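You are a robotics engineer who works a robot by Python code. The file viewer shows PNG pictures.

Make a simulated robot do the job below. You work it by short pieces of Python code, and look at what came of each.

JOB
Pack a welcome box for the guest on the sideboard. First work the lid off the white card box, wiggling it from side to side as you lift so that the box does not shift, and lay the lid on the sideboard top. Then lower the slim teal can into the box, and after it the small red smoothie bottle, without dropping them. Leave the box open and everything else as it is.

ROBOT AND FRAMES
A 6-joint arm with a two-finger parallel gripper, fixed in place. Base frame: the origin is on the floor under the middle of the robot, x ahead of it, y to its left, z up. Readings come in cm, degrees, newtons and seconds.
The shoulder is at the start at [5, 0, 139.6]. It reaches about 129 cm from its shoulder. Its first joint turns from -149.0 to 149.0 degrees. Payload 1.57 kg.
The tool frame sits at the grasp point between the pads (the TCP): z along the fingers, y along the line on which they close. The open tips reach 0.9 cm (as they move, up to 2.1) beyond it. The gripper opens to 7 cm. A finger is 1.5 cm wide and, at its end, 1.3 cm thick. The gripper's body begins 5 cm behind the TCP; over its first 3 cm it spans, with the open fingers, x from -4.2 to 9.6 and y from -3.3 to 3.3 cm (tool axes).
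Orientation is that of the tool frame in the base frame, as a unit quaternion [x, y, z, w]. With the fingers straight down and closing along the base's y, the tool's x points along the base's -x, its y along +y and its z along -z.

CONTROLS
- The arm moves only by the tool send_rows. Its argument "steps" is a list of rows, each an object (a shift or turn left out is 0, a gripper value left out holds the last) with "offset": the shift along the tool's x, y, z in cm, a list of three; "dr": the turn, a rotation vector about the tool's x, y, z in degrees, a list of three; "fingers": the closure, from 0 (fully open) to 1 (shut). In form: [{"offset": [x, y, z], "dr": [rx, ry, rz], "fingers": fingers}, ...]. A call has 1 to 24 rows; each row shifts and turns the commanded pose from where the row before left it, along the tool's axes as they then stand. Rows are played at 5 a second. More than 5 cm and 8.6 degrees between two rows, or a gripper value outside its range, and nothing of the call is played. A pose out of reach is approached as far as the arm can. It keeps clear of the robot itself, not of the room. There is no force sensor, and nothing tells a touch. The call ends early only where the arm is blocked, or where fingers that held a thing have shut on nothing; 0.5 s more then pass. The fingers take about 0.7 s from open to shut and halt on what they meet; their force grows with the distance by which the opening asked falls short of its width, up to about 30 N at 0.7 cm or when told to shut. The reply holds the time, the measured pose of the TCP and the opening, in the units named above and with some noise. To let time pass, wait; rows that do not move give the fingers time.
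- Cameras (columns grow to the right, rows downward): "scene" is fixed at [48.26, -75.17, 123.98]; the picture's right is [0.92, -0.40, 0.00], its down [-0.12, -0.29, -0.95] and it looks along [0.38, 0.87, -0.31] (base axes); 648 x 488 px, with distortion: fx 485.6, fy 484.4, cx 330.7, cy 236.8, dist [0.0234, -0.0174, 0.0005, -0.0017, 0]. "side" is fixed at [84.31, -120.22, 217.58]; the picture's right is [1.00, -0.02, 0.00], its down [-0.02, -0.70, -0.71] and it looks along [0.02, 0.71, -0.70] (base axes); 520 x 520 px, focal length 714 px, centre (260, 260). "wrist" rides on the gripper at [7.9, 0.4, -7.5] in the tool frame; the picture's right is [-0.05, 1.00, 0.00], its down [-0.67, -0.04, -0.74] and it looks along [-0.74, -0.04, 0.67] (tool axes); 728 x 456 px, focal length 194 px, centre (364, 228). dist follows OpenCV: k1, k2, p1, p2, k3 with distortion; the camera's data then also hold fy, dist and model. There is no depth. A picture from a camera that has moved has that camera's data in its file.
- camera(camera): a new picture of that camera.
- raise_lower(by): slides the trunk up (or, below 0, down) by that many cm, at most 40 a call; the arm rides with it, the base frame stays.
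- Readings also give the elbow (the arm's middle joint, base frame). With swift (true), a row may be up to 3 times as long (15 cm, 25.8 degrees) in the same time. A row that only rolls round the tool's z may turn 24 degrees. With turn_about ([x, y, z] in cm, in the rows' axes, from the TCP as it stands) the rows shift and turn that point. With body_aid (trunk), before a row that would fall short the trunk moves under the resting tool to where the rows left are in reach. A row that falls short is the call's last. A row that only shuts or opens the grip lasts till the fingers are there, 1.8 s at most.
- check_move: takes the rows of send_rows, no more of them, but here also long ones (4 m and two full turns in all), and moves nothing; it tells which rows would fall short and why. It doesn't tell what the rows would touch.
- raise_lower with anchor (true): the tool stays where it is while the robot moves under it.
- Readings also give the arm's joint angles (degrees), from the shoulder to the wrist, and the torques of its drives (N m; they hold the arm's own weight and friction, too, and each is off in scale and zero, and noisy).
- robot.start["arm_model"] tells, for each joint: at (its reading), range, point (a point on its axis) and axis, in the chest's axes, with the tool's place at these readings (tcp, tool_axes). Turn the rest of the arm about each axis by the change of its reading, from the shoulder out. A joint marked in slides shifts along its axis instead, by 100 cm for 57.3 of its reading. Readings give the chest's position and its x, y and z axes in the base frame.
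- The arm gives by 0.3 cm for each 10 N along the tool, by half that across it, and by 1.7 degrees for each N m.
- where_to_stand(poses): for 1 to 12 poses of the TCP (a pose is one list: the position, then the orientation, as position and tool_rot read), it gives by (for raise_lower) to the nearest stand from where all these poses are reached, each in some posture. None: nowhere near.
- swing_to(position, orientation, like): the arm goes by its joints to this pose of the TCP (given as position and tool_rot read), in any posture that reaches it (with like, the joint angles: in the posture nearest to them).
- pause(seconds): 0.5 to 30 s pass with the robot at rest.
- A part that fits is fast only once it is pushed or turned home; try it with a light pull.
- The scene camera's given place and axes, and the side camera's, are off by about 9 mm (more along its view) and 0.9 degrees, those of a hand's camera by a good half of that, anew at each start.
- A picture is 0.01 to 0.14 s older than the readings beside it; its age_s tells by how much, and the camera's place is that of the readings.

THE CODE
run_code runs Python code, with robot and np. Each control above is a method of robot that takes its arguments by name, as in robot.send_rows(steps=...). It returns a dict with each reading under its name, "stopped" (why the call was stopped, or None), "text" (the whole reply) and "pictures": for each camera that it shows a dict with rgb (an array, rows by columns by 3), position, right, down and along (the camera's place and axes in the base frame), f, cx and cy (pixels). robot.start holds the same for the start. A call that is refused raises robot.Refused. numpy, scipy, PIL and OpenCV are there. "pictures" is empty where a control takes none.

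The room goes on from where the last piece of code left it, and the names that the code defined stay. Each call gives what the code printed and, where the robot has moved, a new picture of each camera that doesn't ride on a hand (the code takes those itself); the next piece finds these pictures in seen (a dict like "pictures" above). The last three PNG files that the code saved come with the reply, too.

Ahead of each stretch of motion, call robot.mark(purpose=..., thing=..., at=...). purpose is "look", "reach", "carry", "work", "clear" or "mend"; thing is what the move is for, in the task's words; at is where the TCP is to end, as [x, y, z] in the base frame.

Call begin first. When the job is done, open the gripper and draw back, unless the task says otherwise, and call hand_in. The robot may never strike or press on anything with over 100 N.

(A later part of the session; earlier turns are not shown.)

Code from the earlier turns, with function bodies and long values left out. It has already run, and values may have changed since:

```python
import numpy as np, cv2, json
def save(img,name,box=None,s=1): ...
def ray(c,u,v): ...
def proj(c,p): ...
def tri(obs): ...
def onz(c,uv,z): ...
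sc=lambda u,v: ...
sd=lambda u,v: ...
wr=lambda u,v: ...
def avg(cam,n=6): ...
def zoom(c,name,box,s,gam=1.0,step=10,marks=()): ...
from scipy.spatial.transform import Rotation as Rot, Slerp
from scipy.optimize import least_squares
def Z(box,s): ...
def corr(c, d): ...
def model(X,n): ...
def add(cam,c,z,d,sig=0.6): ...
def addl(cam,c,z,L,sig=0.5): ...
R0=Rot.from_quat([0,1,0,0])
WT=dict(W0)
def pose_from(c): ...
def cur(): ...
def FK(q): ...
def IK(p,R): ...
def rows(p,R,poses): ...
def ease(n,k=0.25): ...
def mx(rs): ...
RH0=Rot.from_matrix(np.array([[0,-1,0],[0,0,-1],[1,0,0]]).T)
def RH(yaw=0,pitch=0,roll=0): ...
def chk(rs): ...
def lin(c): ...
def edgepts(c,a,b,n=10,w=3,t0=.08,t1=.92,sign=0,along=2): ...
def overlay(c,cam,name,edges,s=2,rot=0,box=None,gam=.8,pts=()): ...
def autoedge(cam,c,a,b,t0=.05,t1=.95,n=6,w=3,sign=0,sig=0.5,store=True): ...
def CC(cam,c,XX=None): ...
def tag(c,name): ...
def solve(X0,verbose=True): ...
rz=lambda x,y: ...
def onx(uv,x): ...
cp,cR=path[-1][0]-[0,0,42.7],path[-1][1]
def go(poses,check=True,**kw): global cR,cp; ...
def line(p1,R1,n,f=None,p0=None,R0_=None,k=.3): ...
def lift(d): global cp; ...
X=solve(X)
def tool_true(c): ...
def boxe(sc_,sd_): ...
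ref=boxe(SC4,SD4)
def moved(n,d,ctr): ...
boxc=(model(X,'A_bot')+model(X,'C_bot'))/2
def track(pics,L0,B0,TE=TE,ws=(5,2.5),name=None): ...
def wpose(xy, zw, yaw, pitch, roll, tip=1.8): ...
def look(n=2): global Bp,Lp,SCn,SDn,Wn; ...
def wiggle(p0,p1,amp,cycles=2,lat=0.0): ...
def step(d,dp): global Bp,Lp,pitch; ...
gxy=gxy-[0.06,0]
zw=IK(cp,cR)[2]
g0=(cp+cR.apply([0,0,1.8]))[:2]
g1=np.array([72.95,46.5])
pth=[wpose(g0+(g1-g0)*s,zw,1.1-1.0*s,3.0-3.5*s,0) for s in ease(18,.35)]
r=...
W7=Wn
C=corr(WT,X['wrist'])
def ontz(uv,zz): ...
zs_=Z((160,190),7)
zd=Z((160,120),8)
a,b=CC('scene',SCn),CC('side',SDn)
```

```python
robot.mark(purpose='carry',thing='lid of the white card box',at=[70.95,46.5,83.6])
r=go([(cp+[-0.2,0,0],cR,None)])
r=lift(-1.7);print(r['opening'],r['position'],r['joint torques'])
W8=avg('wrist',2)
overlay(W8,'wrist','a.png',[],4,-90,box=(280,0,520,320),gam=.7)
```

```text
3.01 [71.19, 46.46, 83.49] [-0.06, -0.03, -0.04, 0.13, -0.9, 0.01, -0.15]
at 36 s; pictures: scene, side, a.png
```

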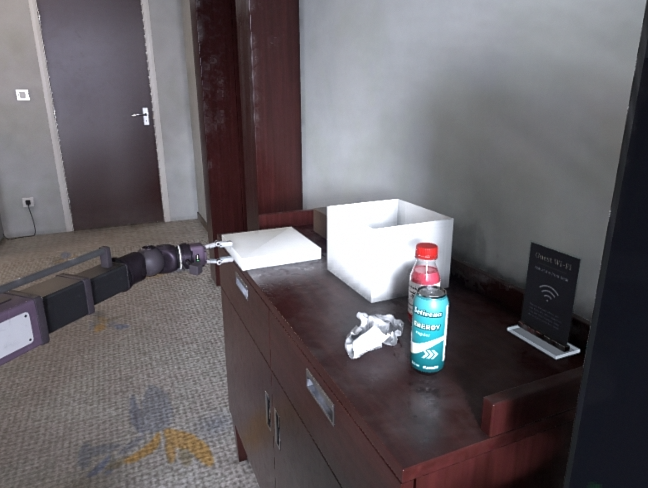

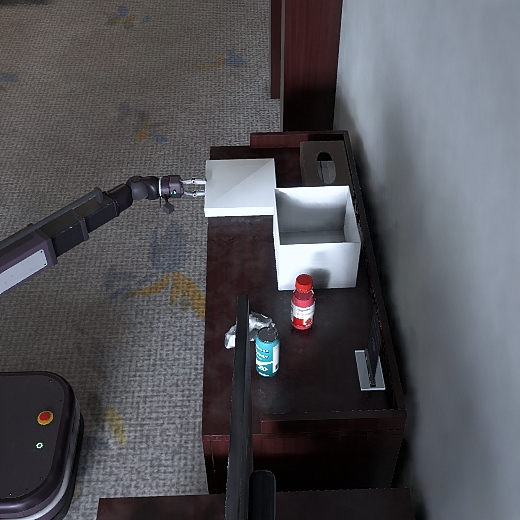

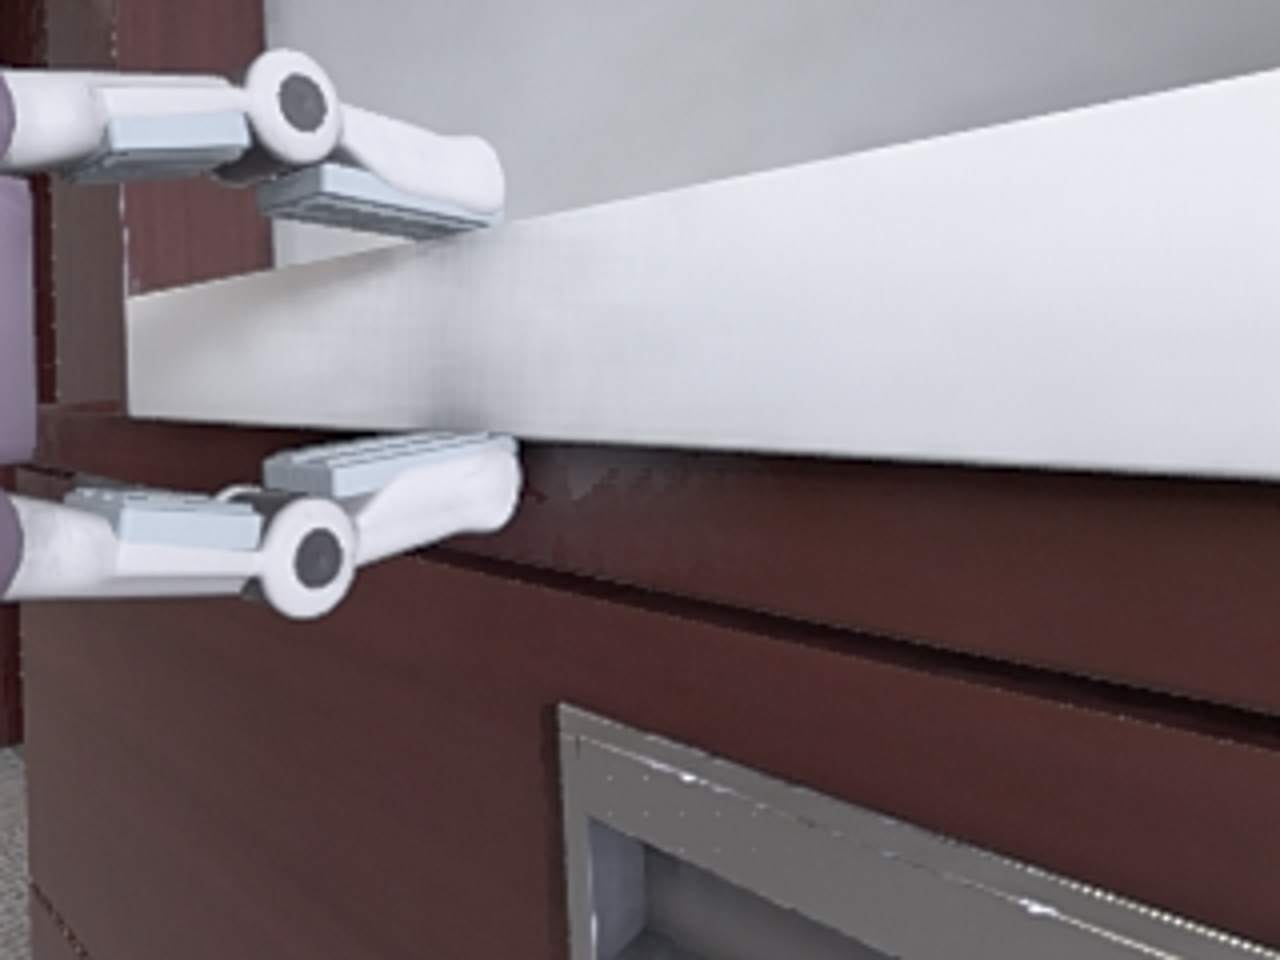

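```python
robot.mark(purpose='clear',thing='lid of the white card box',at=[70.95,46.5,87.9])
r=go([(cp,cR,0.0)]);print(r['opening'])
SD8=avg('side',1)
assert r['opening']>6.8
r=lift(4.35)
robot.mark(purpose='work',thing='lid of the white card box',at=[74.4,46.5,87.9])
r=go(line(cp+[3.5,0,0],cR,6));print(r['position'],r['joint torques'])
look(2)
overlay(Wn,'wrist','a.png',[],3,-90,box=(220,0,620,340),gam=.7)
zoom(SCn,'b.png',(160,190,350,300),7,.8)
zoom(SDn,'c.png',(160,120,320,240),8,.7)
```

```text
6.97
[74.64, 46.37, 87.88] [0.43, -0.02, 0.14, 0.2, -0.82, 0.09, -0.06]
box edge shifts cm [-0.17 -0.2   0.02  0.16  0.24  0.21  0.02  0.27 -0.26]
at 39 s; pictures: scene, side, a.png, b.png, c.png
```

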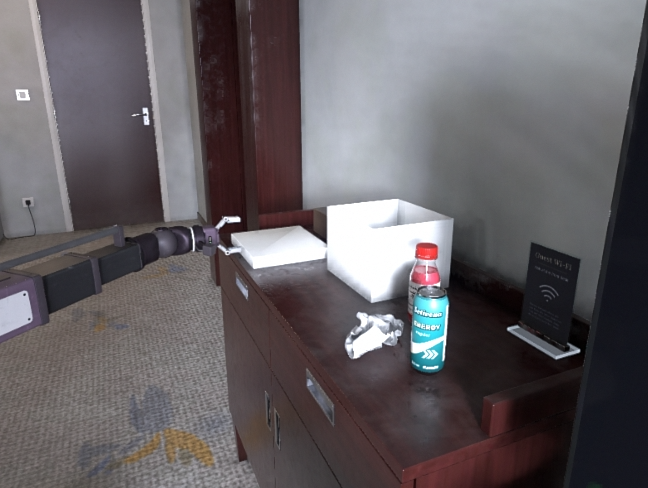

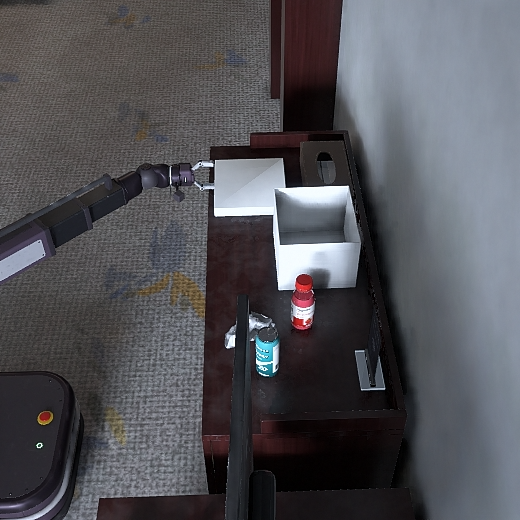

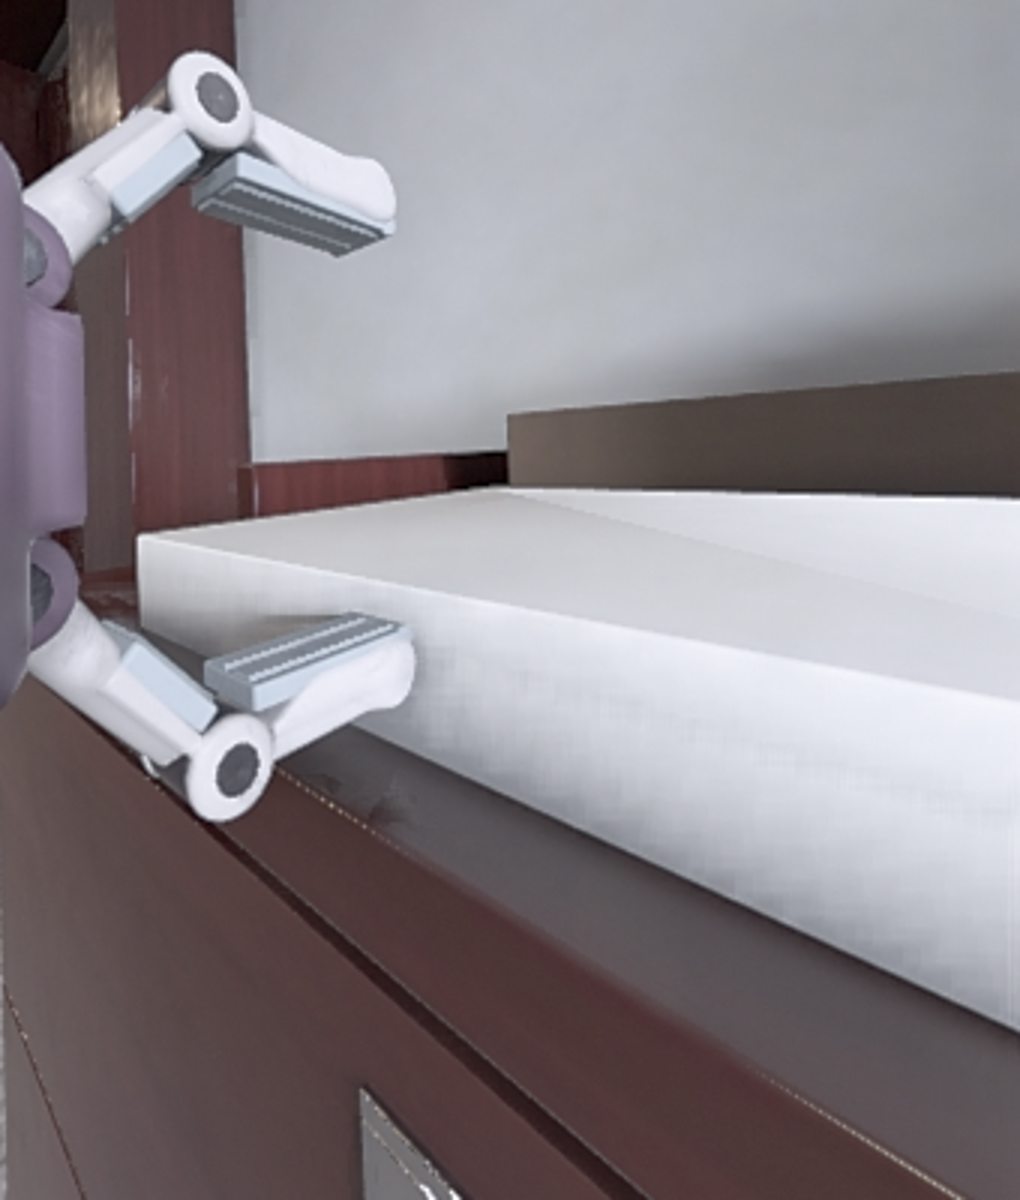

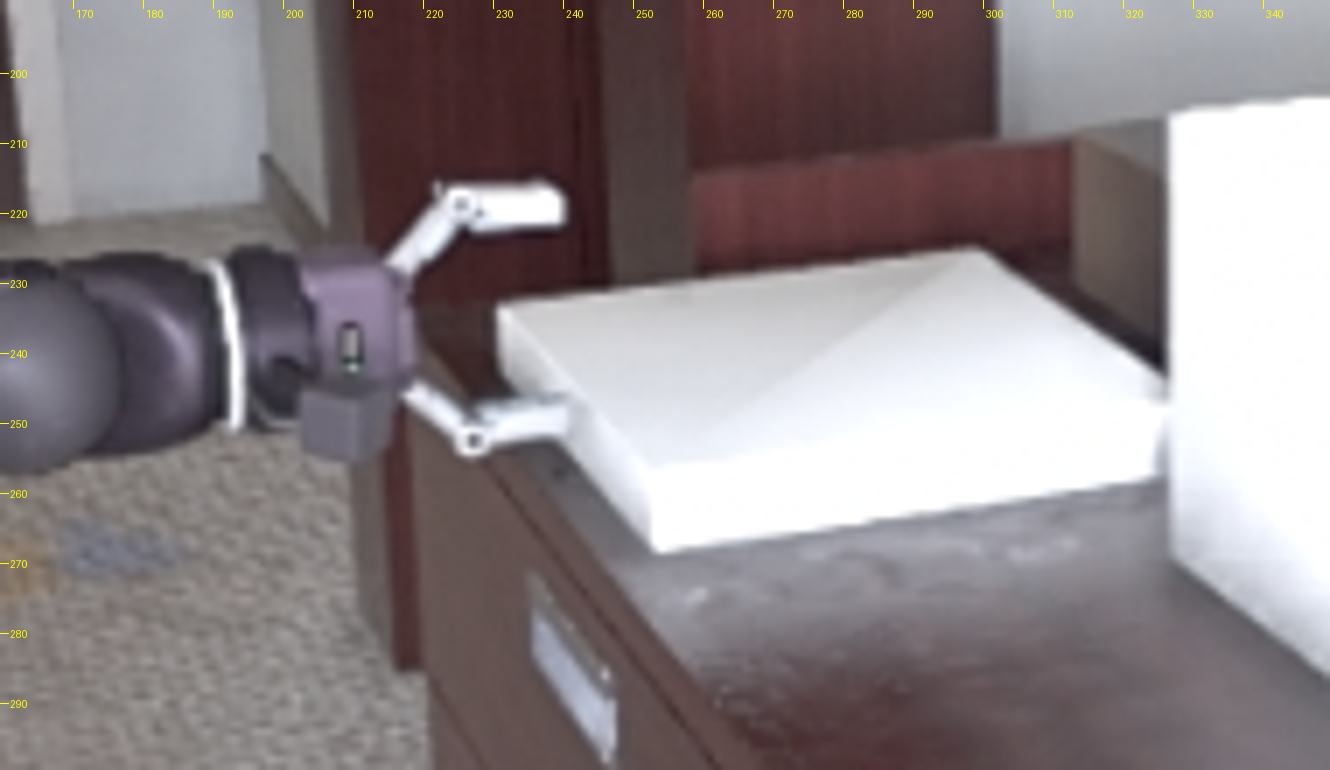

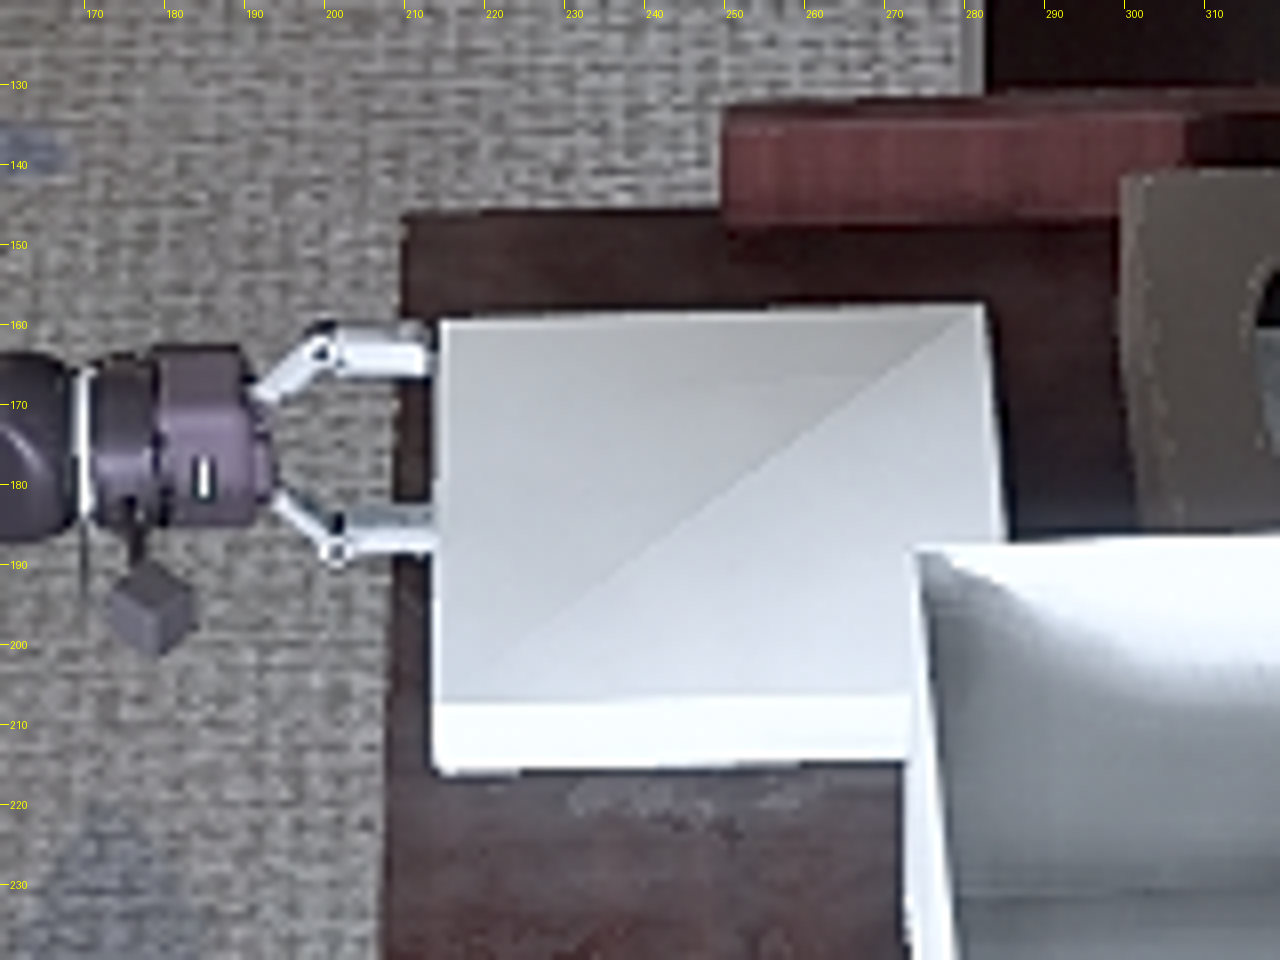

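```python
robot.mark(purpose='clear',thing='lid of the white card box',at=[73.4,46.5,120.8])
r=go(line(cp+[-1.0,0,0],cR,2))
r=lift(121.0-IK(cp,cR)[2])
robot.mark(purpose='reach',thing='slim teal can',at=[88.8,-19.95,92.8])
def jpath(p1,R1,n,f=None,k=.25):
    qa=IK(cp,cR);qb=IK(np.array(p1,float),R1);qb[2]=qa[2]
    return [FK(qa+(qb-qa)*s)+(f,) for s in ease(n,k)]
pth=jpath([88.8,-19.95,102.4],R0,24,k=.2)
for t in pth[::3]: print(t[0].round(1))
print(mx(rows(cp,cR,pth)))
r=go(pth);print(r['text'])
look(4);W9=Wn
print(cp,pose_from(W9)[0])
save(W9['rgb'],'a.png',None,2)
```

```text
[ 74.   45.8 120.6]
[ 78.9  39.1 118.6]
[ 84.8  28.  115. ]
[ 88.5  17.  111.3]
[ 90.2   6.7 107.8]
[ 90.6  -2.8 104.9]
[ 90.1 -11.5 103.1]
[ 89.1 -18.3 102.4]
(np.float64(4.467454115416201), np.float64(6.4743730641340145), 24)
Traceback (most recent call last):
  File "code24", line 12, in <module>
    r=go(pth);print(r['text'])
  File "code13", line 13, in go
    assert t.startswith('every'),t
           ~~~~~~~~~~~~^^^^^^^^^
AssertionError: would fall short: row 16, 17, 18, 19, 20, 21, 22, 23, 24 (row 16: the arm can't take that pose from this posture; short by 3.2 cm and 6.0 degrees; no clear posture reaches the last pose from here; with body_aid the robot looks for a place from which the rows are in reach)
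at 44 s; pictures: scene, side
```

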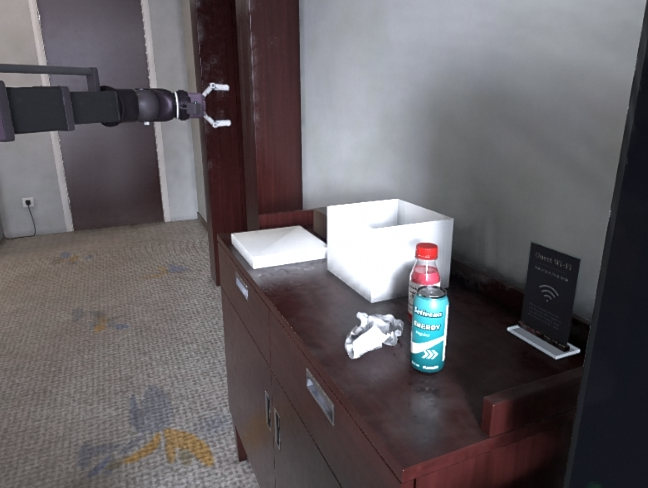

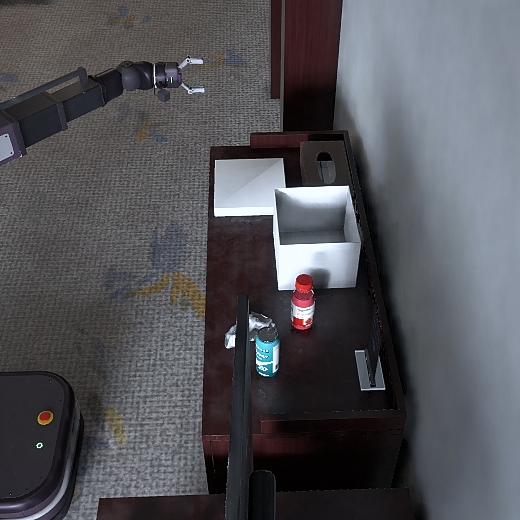

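```python
print(r['text'])
pm,Rm=cur()
print(cp,pm,(cR*RH0.inv()).as_euler('ZYX',degrees=True),(Rm*RH0.inv()).as_euler('ZYX',degrees=True),(Rot.from_quat(r['tool_rot'])*RH0.inv()).as_euler('ZYX',degrees=True))
cp_old,cR_old=cp,cR
for nm,(a,b) in {'cam':(pm,Rm),'read':(np.array(r['position']),Rot.from_quat(r['tool_rot']))}.items():
    cp,cR=a,b
    pth=jpath([88.8,-19.95,102.4],R0,24,k=.2)
    print(nm,chk(rows(cp,cR,pth)))
```

```text
time_s: 44.4
position: [73.65, 46.61, 120.71]
tool_rot: [0.505, -0.501, 0.498, -0.497]
opening: 6.97
joint angles: [-42.8, 0.0, 5.9, 5.7, -89.1, -42.6, -1.0]
joint torques: [-0.35, -0.04, -0.22, -0.29, -0.97, -0.07, 0.02]
elbow: [47.35, 39.53, 120.88]
trunk travel left (down, up): [-70.5, 26.5]
chest position: [0.02, 0.06, 121.04]
chest axes: [[1.0, 0.0, 0.0001], [0.0, 1.0, -0.0001], [-0.0001, 0.0001, 1.0]]
[ 73.45007128  46.49685853 120.83768644] [ 73.7694941   46.52565894 120.77699913] [ 0.1  0.5 -0. ] [ 0.10326334  0.68194077 -0.31432691] [ 0.17023134  0.63035621 -0.2853987 ]
cam every row is in reach
read every row is in reach
at 44 s; pictures: scene, side
```

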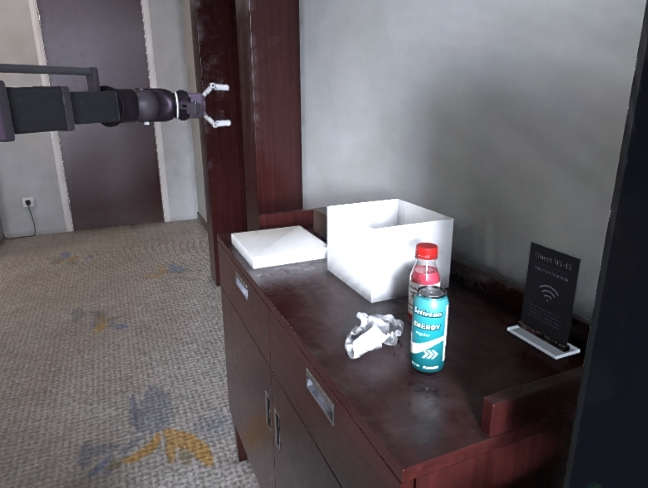

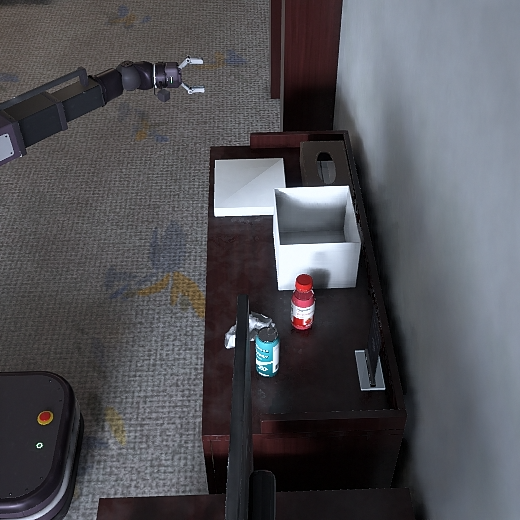

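```python
cp=np.array([73.65,46.52,120.8]);cR=Rot.concatenate([Rm,Rot.from_quat(r['tool_rot']),cR_old]).mean()
pth=jpath([88.8,-19.95,102.4],R0,24,k=.2)
if not chk(rows(cp,cR,pth)).startswith('every'):
    cR=Rm;pth=jpath([88.8,-19.95,102.4],R0,24,k=.2)
robot.mark(purpose='reach',thing='slim teal can',at=[88.8,-19.95,92.8])
r=go(pth);print(r['text'])
look(4);W9=Wn
print(cp,pose_from(W9)[0])
C=corr(W9,X['wrist'])
circ=lambda c,rad,z:[[c[0]+rad*np.cos(a),c[1]+rad*np.sin(a),z] for a in np.linspace(0,2*np.pi,12,endpoint=False)]
zoom(W9,'a.png',(230,60,600,330),4,.8,step=20,marks=[proj(C,q) for q in circ(X['cantop'],2.3,95.13)+circ(X['bottop'],1.9,97.1)])
save(W9['rgb'],'b.png',None,2)
```

```text
time_s: 49.7
position: [88.78, -19.99, 102.32]
tool_rot: [-0.001, 1.0, 0.001, -0.001]
opening: 6.97
joint angles: [13.4, 0.0, 11.0, 10.9, 0.1, -90.1, -13.5]
joint torques: [-0.51, -0.05, 0.23, 0.31, -0.09, 0.02, 0.02]
elbow: [79.09, -17.45, 120.87]
joints allow a turn about the tool's z of: [180.0, -150.0]
trunk travel left (down, up): [-70.5, 26.5]
chest position: [0.03, 0.05, 121.07]
chest axes: [[1.0, 0.0, 0.0], [0.0, 1.0, 0.0], [0.0, 0.0, 1.0]]
box edge shifts cm [-0.17 -0.2   0.02  0.16  0.24  0.01  0.02  0.27  0.02]
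[ 88.8        -19.95       102.42137405] [ 88.81530071 -19.80284674 102.34377917]
at 50 s; pictures: scene, side, a.png, b.png
```

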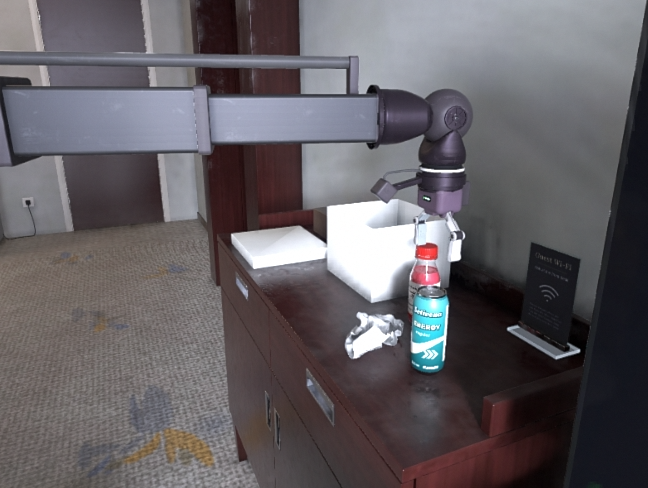

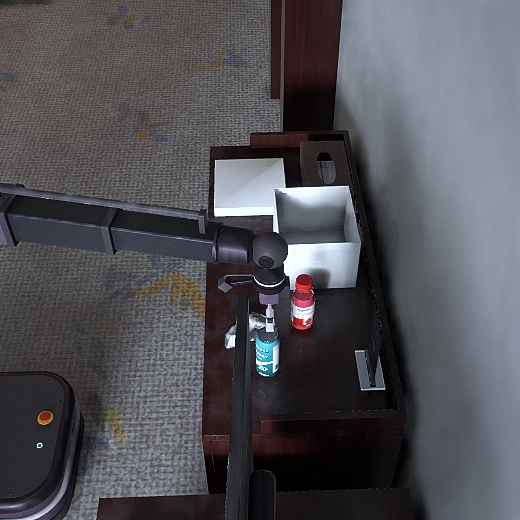

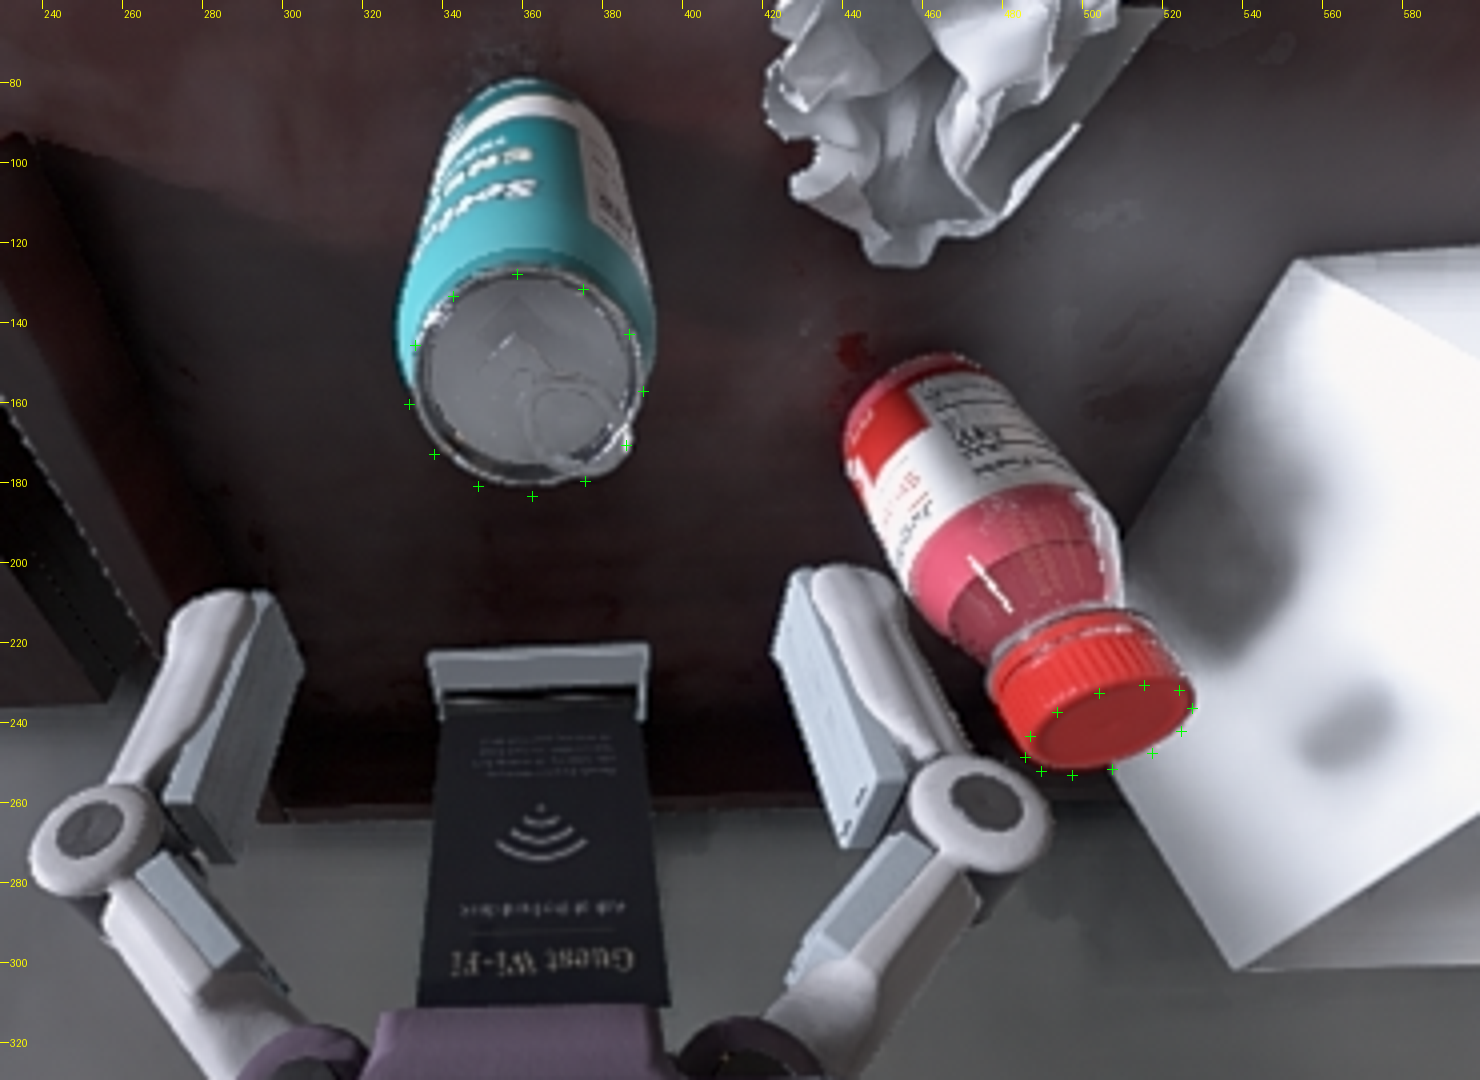

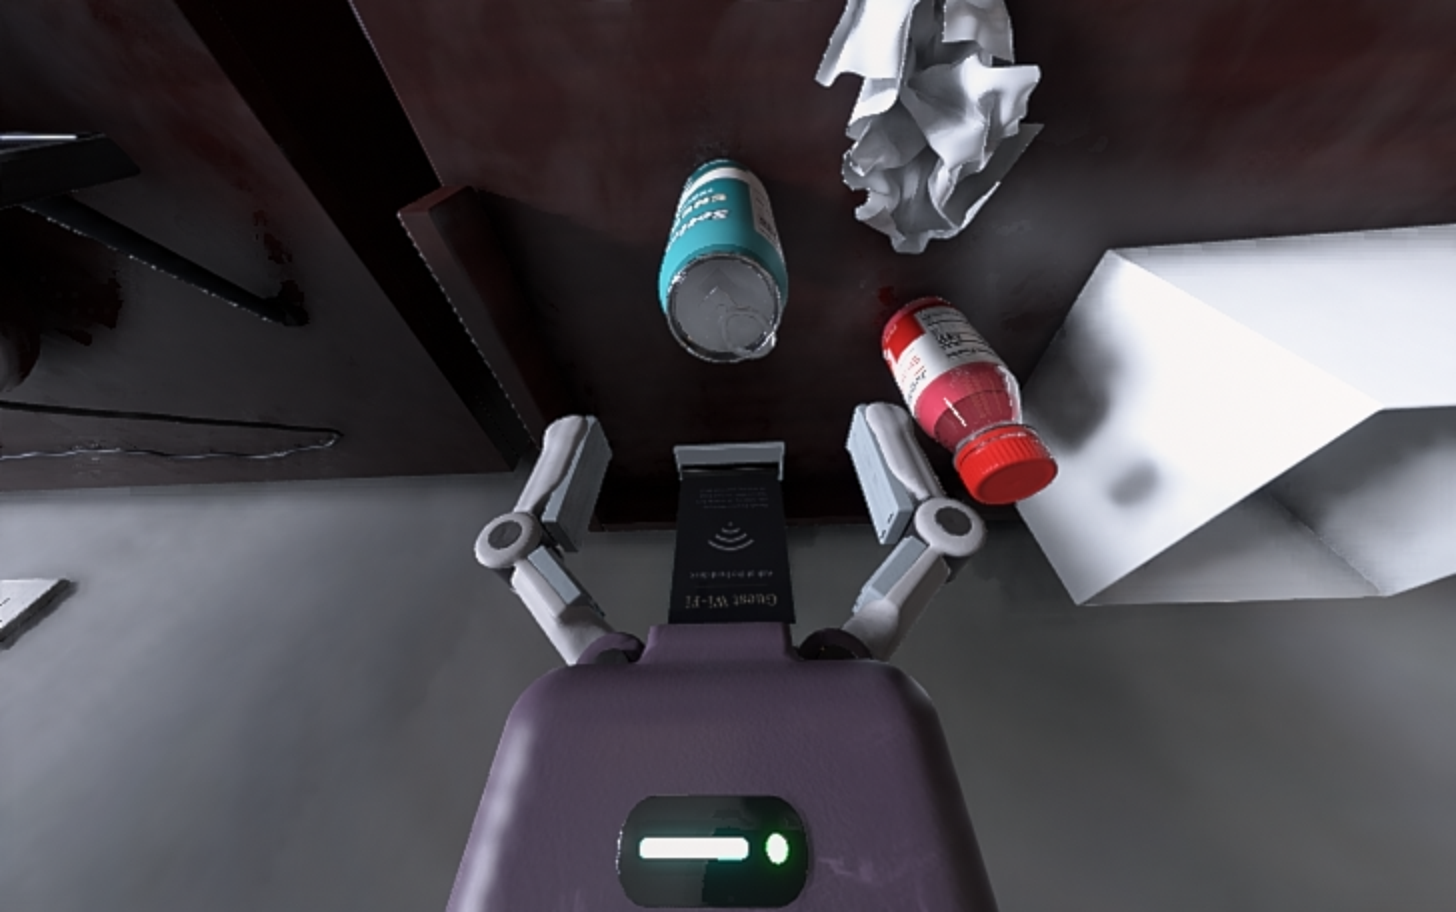

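```python
robot.mark(purpose='reach',thing='slim teal can',at=[88.7,-20.0,92.7])
r=lift(-9.65);print(r['position'])
W10=avg('wrist',3);print(pose_from(W10)[0])
z=Z((230,60),4)
C9=corr(W9,X['wrist'])
def fitc(C,uvs,zz):
    Q=np.array([onz(C,u,zz)[:2] for u in uvs])
    s=least_squares(lambda v:np.linalg.norm(Q-v[:2],axis=1)-v[2],[*Q.mean(0),2]);return s.x.round(2)
for zz in (94.9,95.13,95.4): print(zz,fitc(C9,[z(*q) for q in [(525,264),(412,372),(530,487),(643,370),(445,455),(447,296),(605,292)]],zz))
for zz in (96.9,97.1,97.3): print(zz,fitc(C9,[z(*q) for q in [(1028,745),(1075,770),(1150,750),(1195,698),(1150,682),(1075,700)]],zz))
C=corr(W10,X['wrist'])
zoom(W10,'a.png',(220,90,510,340),4,.8,step=20,marks=[proj(C,q) for q in circ(pose_from(W10)[0],2.3,95.13)])
```

```text
[88.79, -19.95, 92.72]
[ 88.81989905 -19.78822715  92.77792812]
94.9 [ 88.73 -19.91   2.29]
95.13 [ 88.61 -19.9    2.26]
95.4 [ 88.47 -19.89   2.21]
96.9 [97.9  -5.33  1.88]
97.1 [97.63 -5.55  1.85]
97.3 [97.36 -5.78  1.82]
at 51 s; pictures: scene, side, a.png
```

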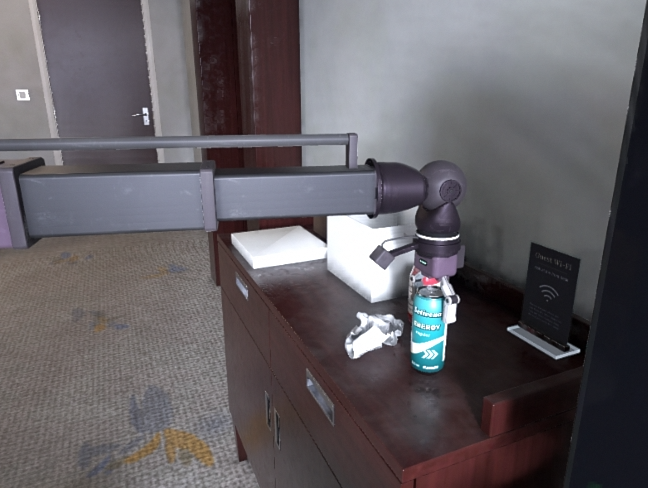

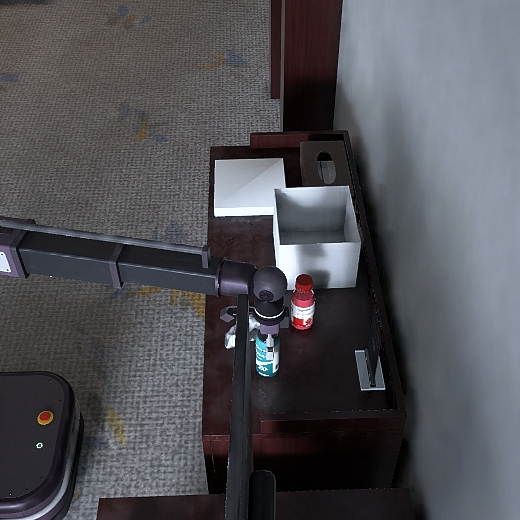

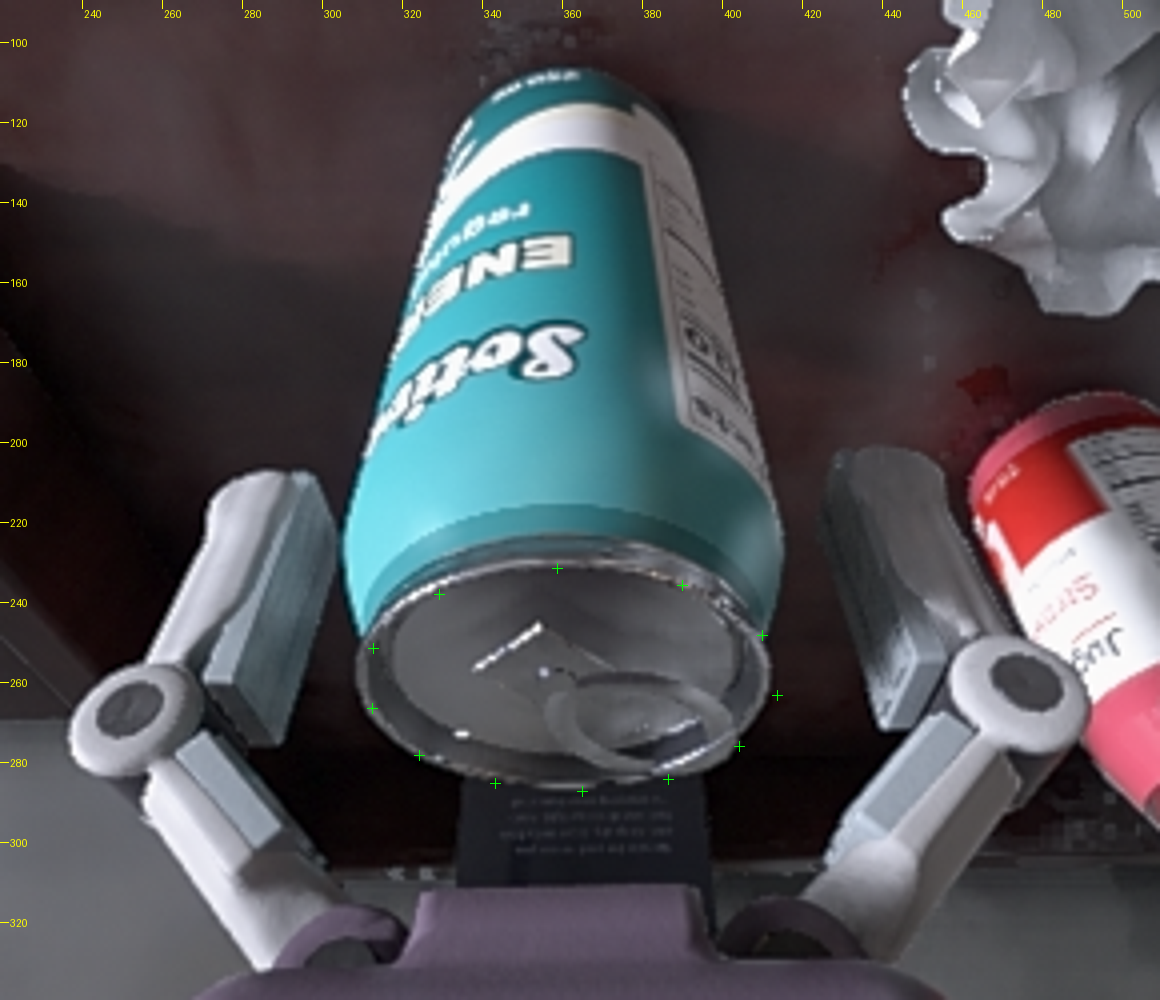

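```python
def sync(r):
    global cp,cR
    pm,Rm=cur()
    cp=(pm-[0.06,0.15,0.03]+np.array(r['position']))/2;cR=Rot.concatenate([Rm,Rot.from_quat(r['tool_rot'])]).mean()
tg=cp+[-0.12,-0.12,0]
r=go([(tg,cR,0.12),(tg,cR,0.36),(tg,cR,0.36)]);print(r['opening'],r['position'])
zcan=cp[2];tr_can=r['trunk travel left (down, up)']
assert 4.9<r['opening']<5.6
W11=avg('wrist',2)
robot.mark(purpose='carry',thing='slim teal can',at=[103.3,20.8,93.0])
r=lift(19.0);print(r['opening'],r['position'])
assert 4.9<r['opening']<5.6
W12=avg('wrist',2)
d=np.abs(W12['rgb'][150:280,330:390]/W12['rgb'][150:280,330:390].mean()-W11['rgb'][150:280,330:390]/W11['rgb'][150:280,330:390].mean()).mean();print(d)
save(np.hstack([W11['rgb'][80:330,250:480],W12['rgb'][80:330,250:480]]),'a.png',None,3)
```

```text
5.28 [88.82, -20.01, 92.8]
5.28 [88.87, -20.13, 111.89]
0.12128650573732701
at 55 s; pictures: scene, side, a.png
```

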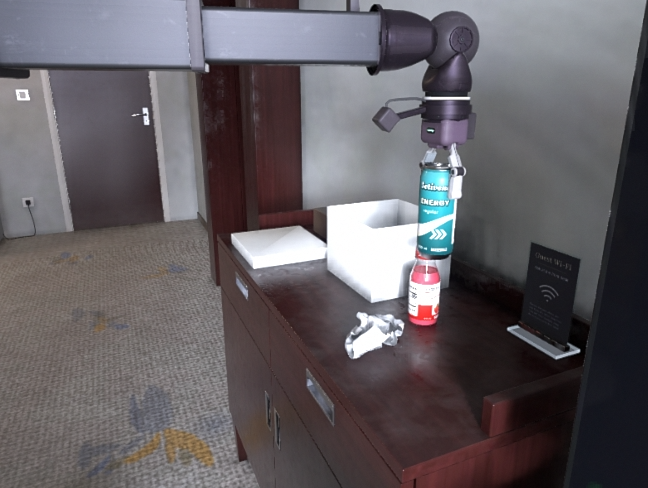

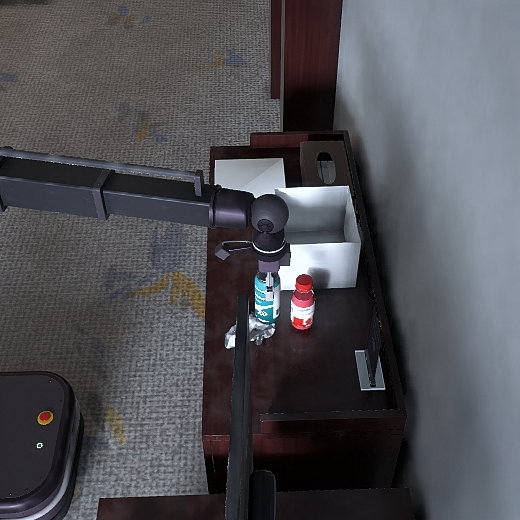

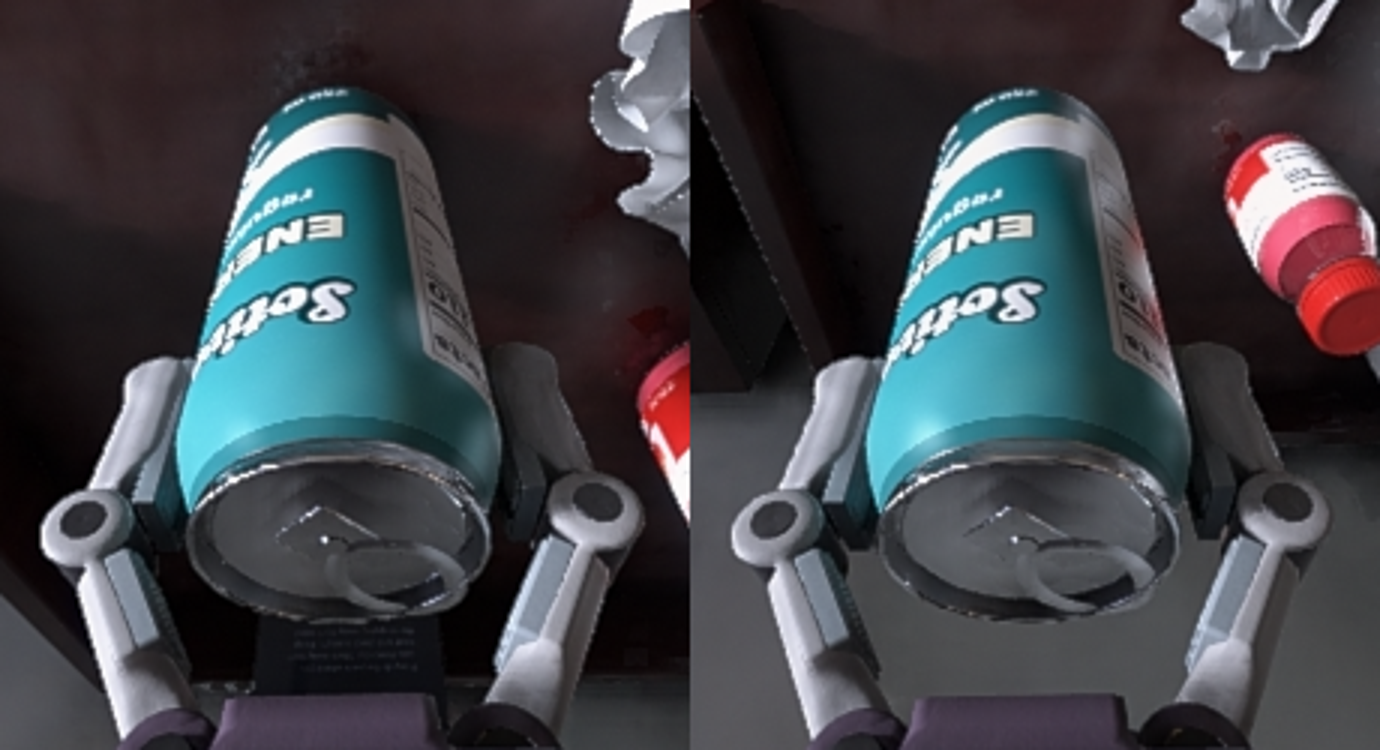

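```python
zc=cp[2];sync(r);cp[2]=zc
robot.mark(purpose='carry',thing='slim teal can',at=[103.5,20.7,93.0])
pth=line([103.5,20.7,cp[2]],R0,15);print(mx(rows(cp,cR,pth)))
r=go(pth);print(r['text'])
look(4);W13=Wn
BOXD=np.array([0.26,-0.04,0,0,0,0])
C=corr(W13,X['wrist'])
zoom(W13,'a.png',(130,0,560,330),3,1.0,step=20,marks=[proj(C,moved(a+b,BOXD,boxc)) for a in 'ABCD' for b in ('_rim','_bot')])
zoom(SDn,'b.png',(260,150,380,300),7,1.0,marks=[proj(CC('side',SDn),moved(a+b,BOXD,boxc)) for a in 'ABCD' for b in ('_rim','_bot')])
```

```text
(np.float64(3.818876067853237), np.float64(0.011053539382634365), 15)
time_s: 58.7
position: [103.24, 20.59, 111.79]
tool_rot: [0.0, 1.0, 0.0, -0.001]
opening: 5.28
joint angles: [-11.9, 0.0, 15.1, 15.0, 0.0, -90.1, 11.8]
joint torques: [0.34, -0.03, 0.28, 0.19, 0.09, 0.03, -0.02]
elbow: [93.64, 18.48, 130.43]
joints allow a turn about the tool's z of: [160.0, -180.0]
trunk travel left (down, up): [-79.9, 17.1]
chest position: [0.1, 0.03, 130.42]
chest axes: [[1.0, 0.0, -0.0002], [0.0, 1.0, 0.0], [0.0002, 0.0, 1.0]]
box edge shifts cm [-0.17 -0.2   0.02  0.15  0.23  0.21  0.02  0.27 -0.26]
at 59 s; pictures: scene, side, a.png, b.png
```

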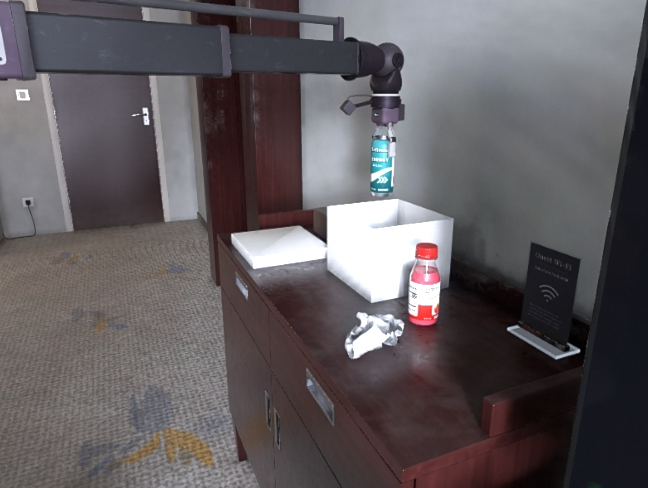

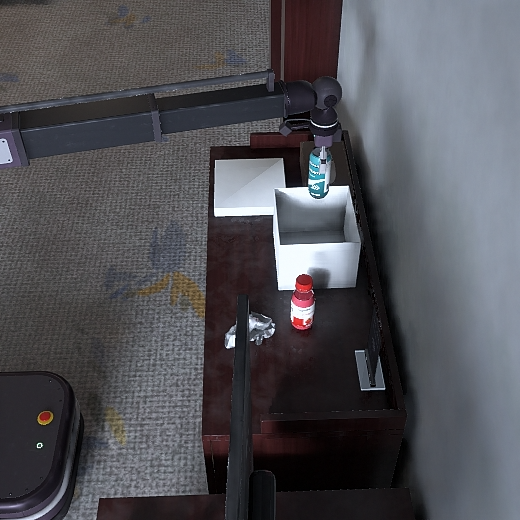

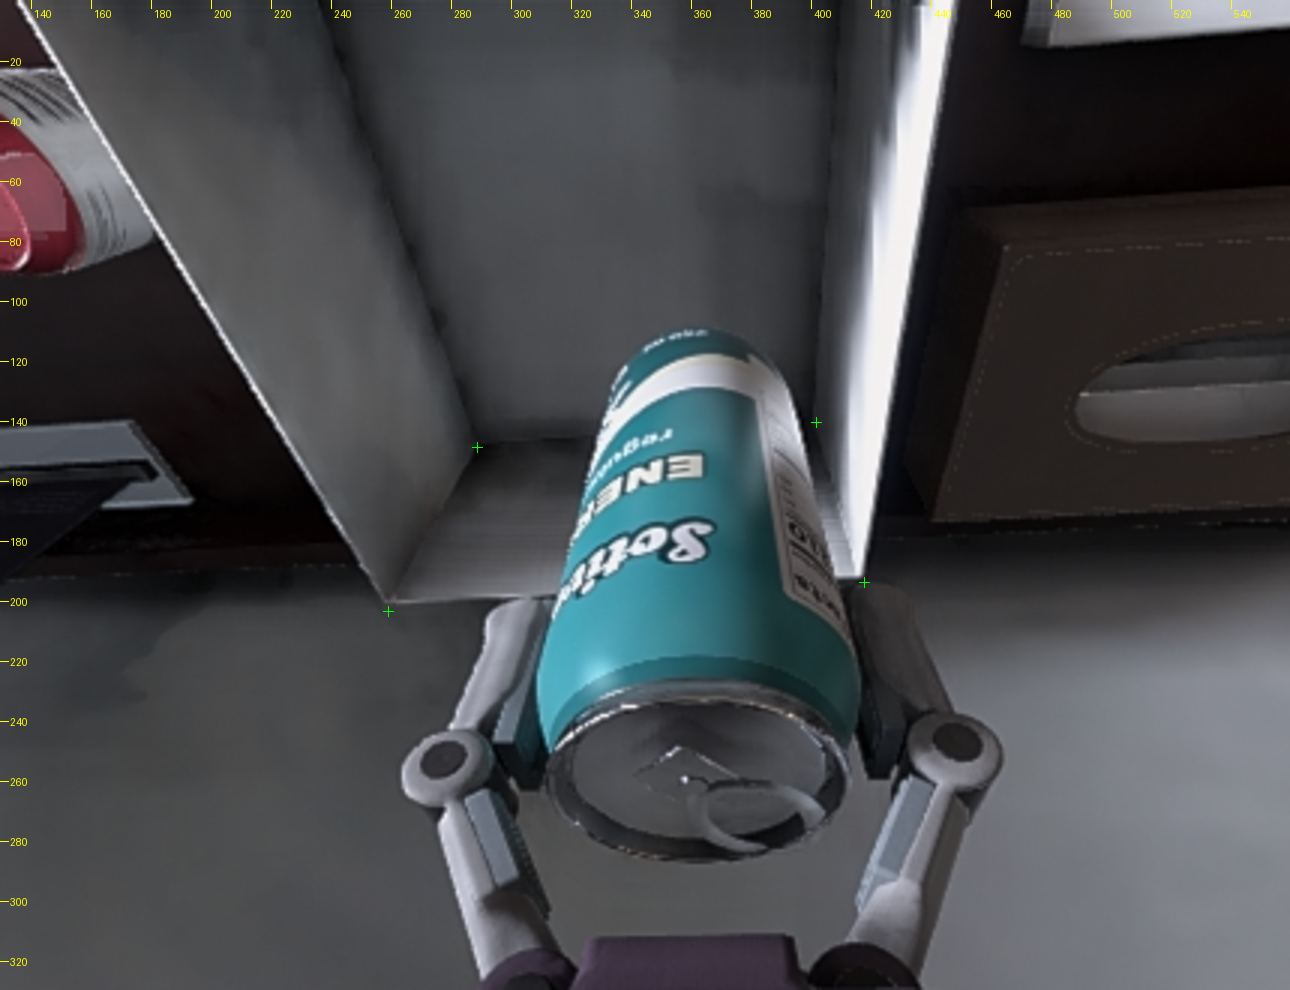

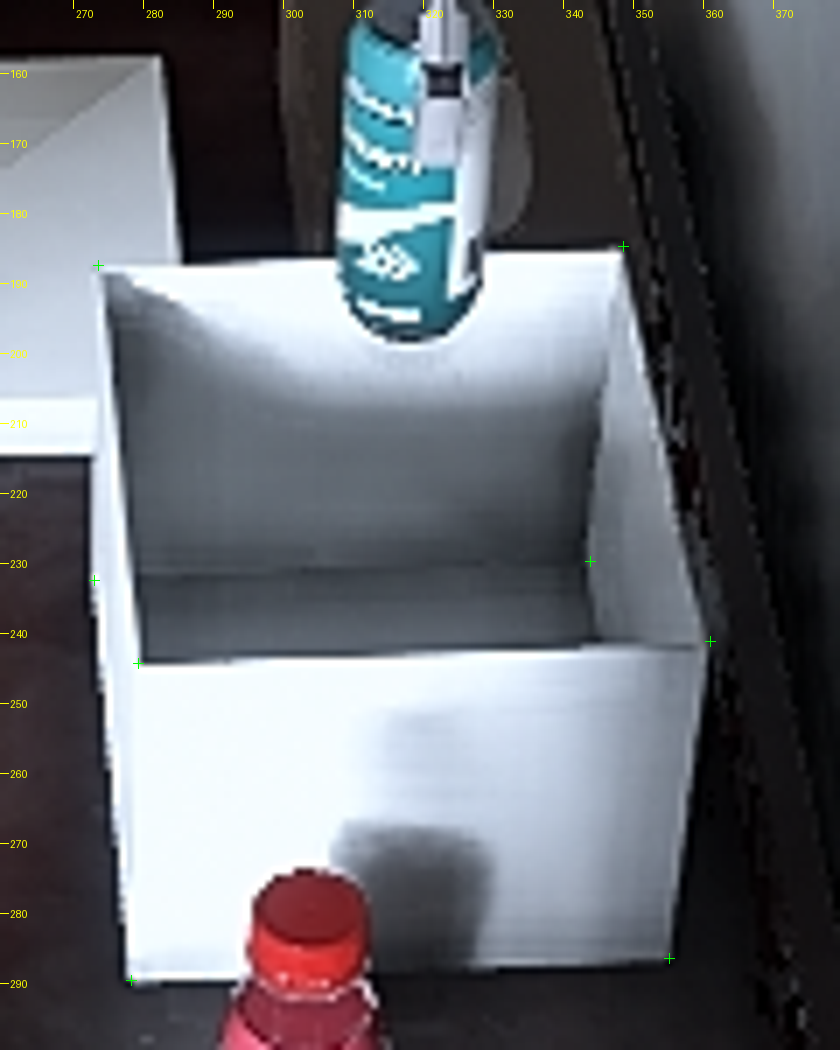

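```python
robot.mark(purpose='carry',thing='slim teal can',at=[103.3,20.6,92.95])
r=lift(-18.0);print(r['opening'],r['position'],r['joint torques'])
W14=avg('wrist',1)
r=lift(-0.85);print(r['opening'],r['position'],r['joint torques'],r['trunk travel left (down, up)'],tr_can)
look(2);W15=Wn
save(np.hstack([W14['rgb'][60:330,220:520],W15['rgb'][60:330,220:520]]),'a.png',None,2.5)
zoom(SCn,'b.png',(300,130,470,315),6,1.0)
```

```text
5.28 [103.31, 20.55, 93.79] [0.2, -0.02, -0.03, -0.12, 0.02, -0.01, -0.01]
5.28 [103.17, 20.76, 93.11] [-0.74, -0.03, -0.31, -0.37, 0.03, 0.11, 0.06] [-61.0, 36.0] [-60.9, 36.1]
box edge shifts cm [-0.17 -0.2   0.03  0.15  0.23  0.21  0.02  0.26 -0.26]
at 62 s; pictures: scene, side, a.png, b.png
```

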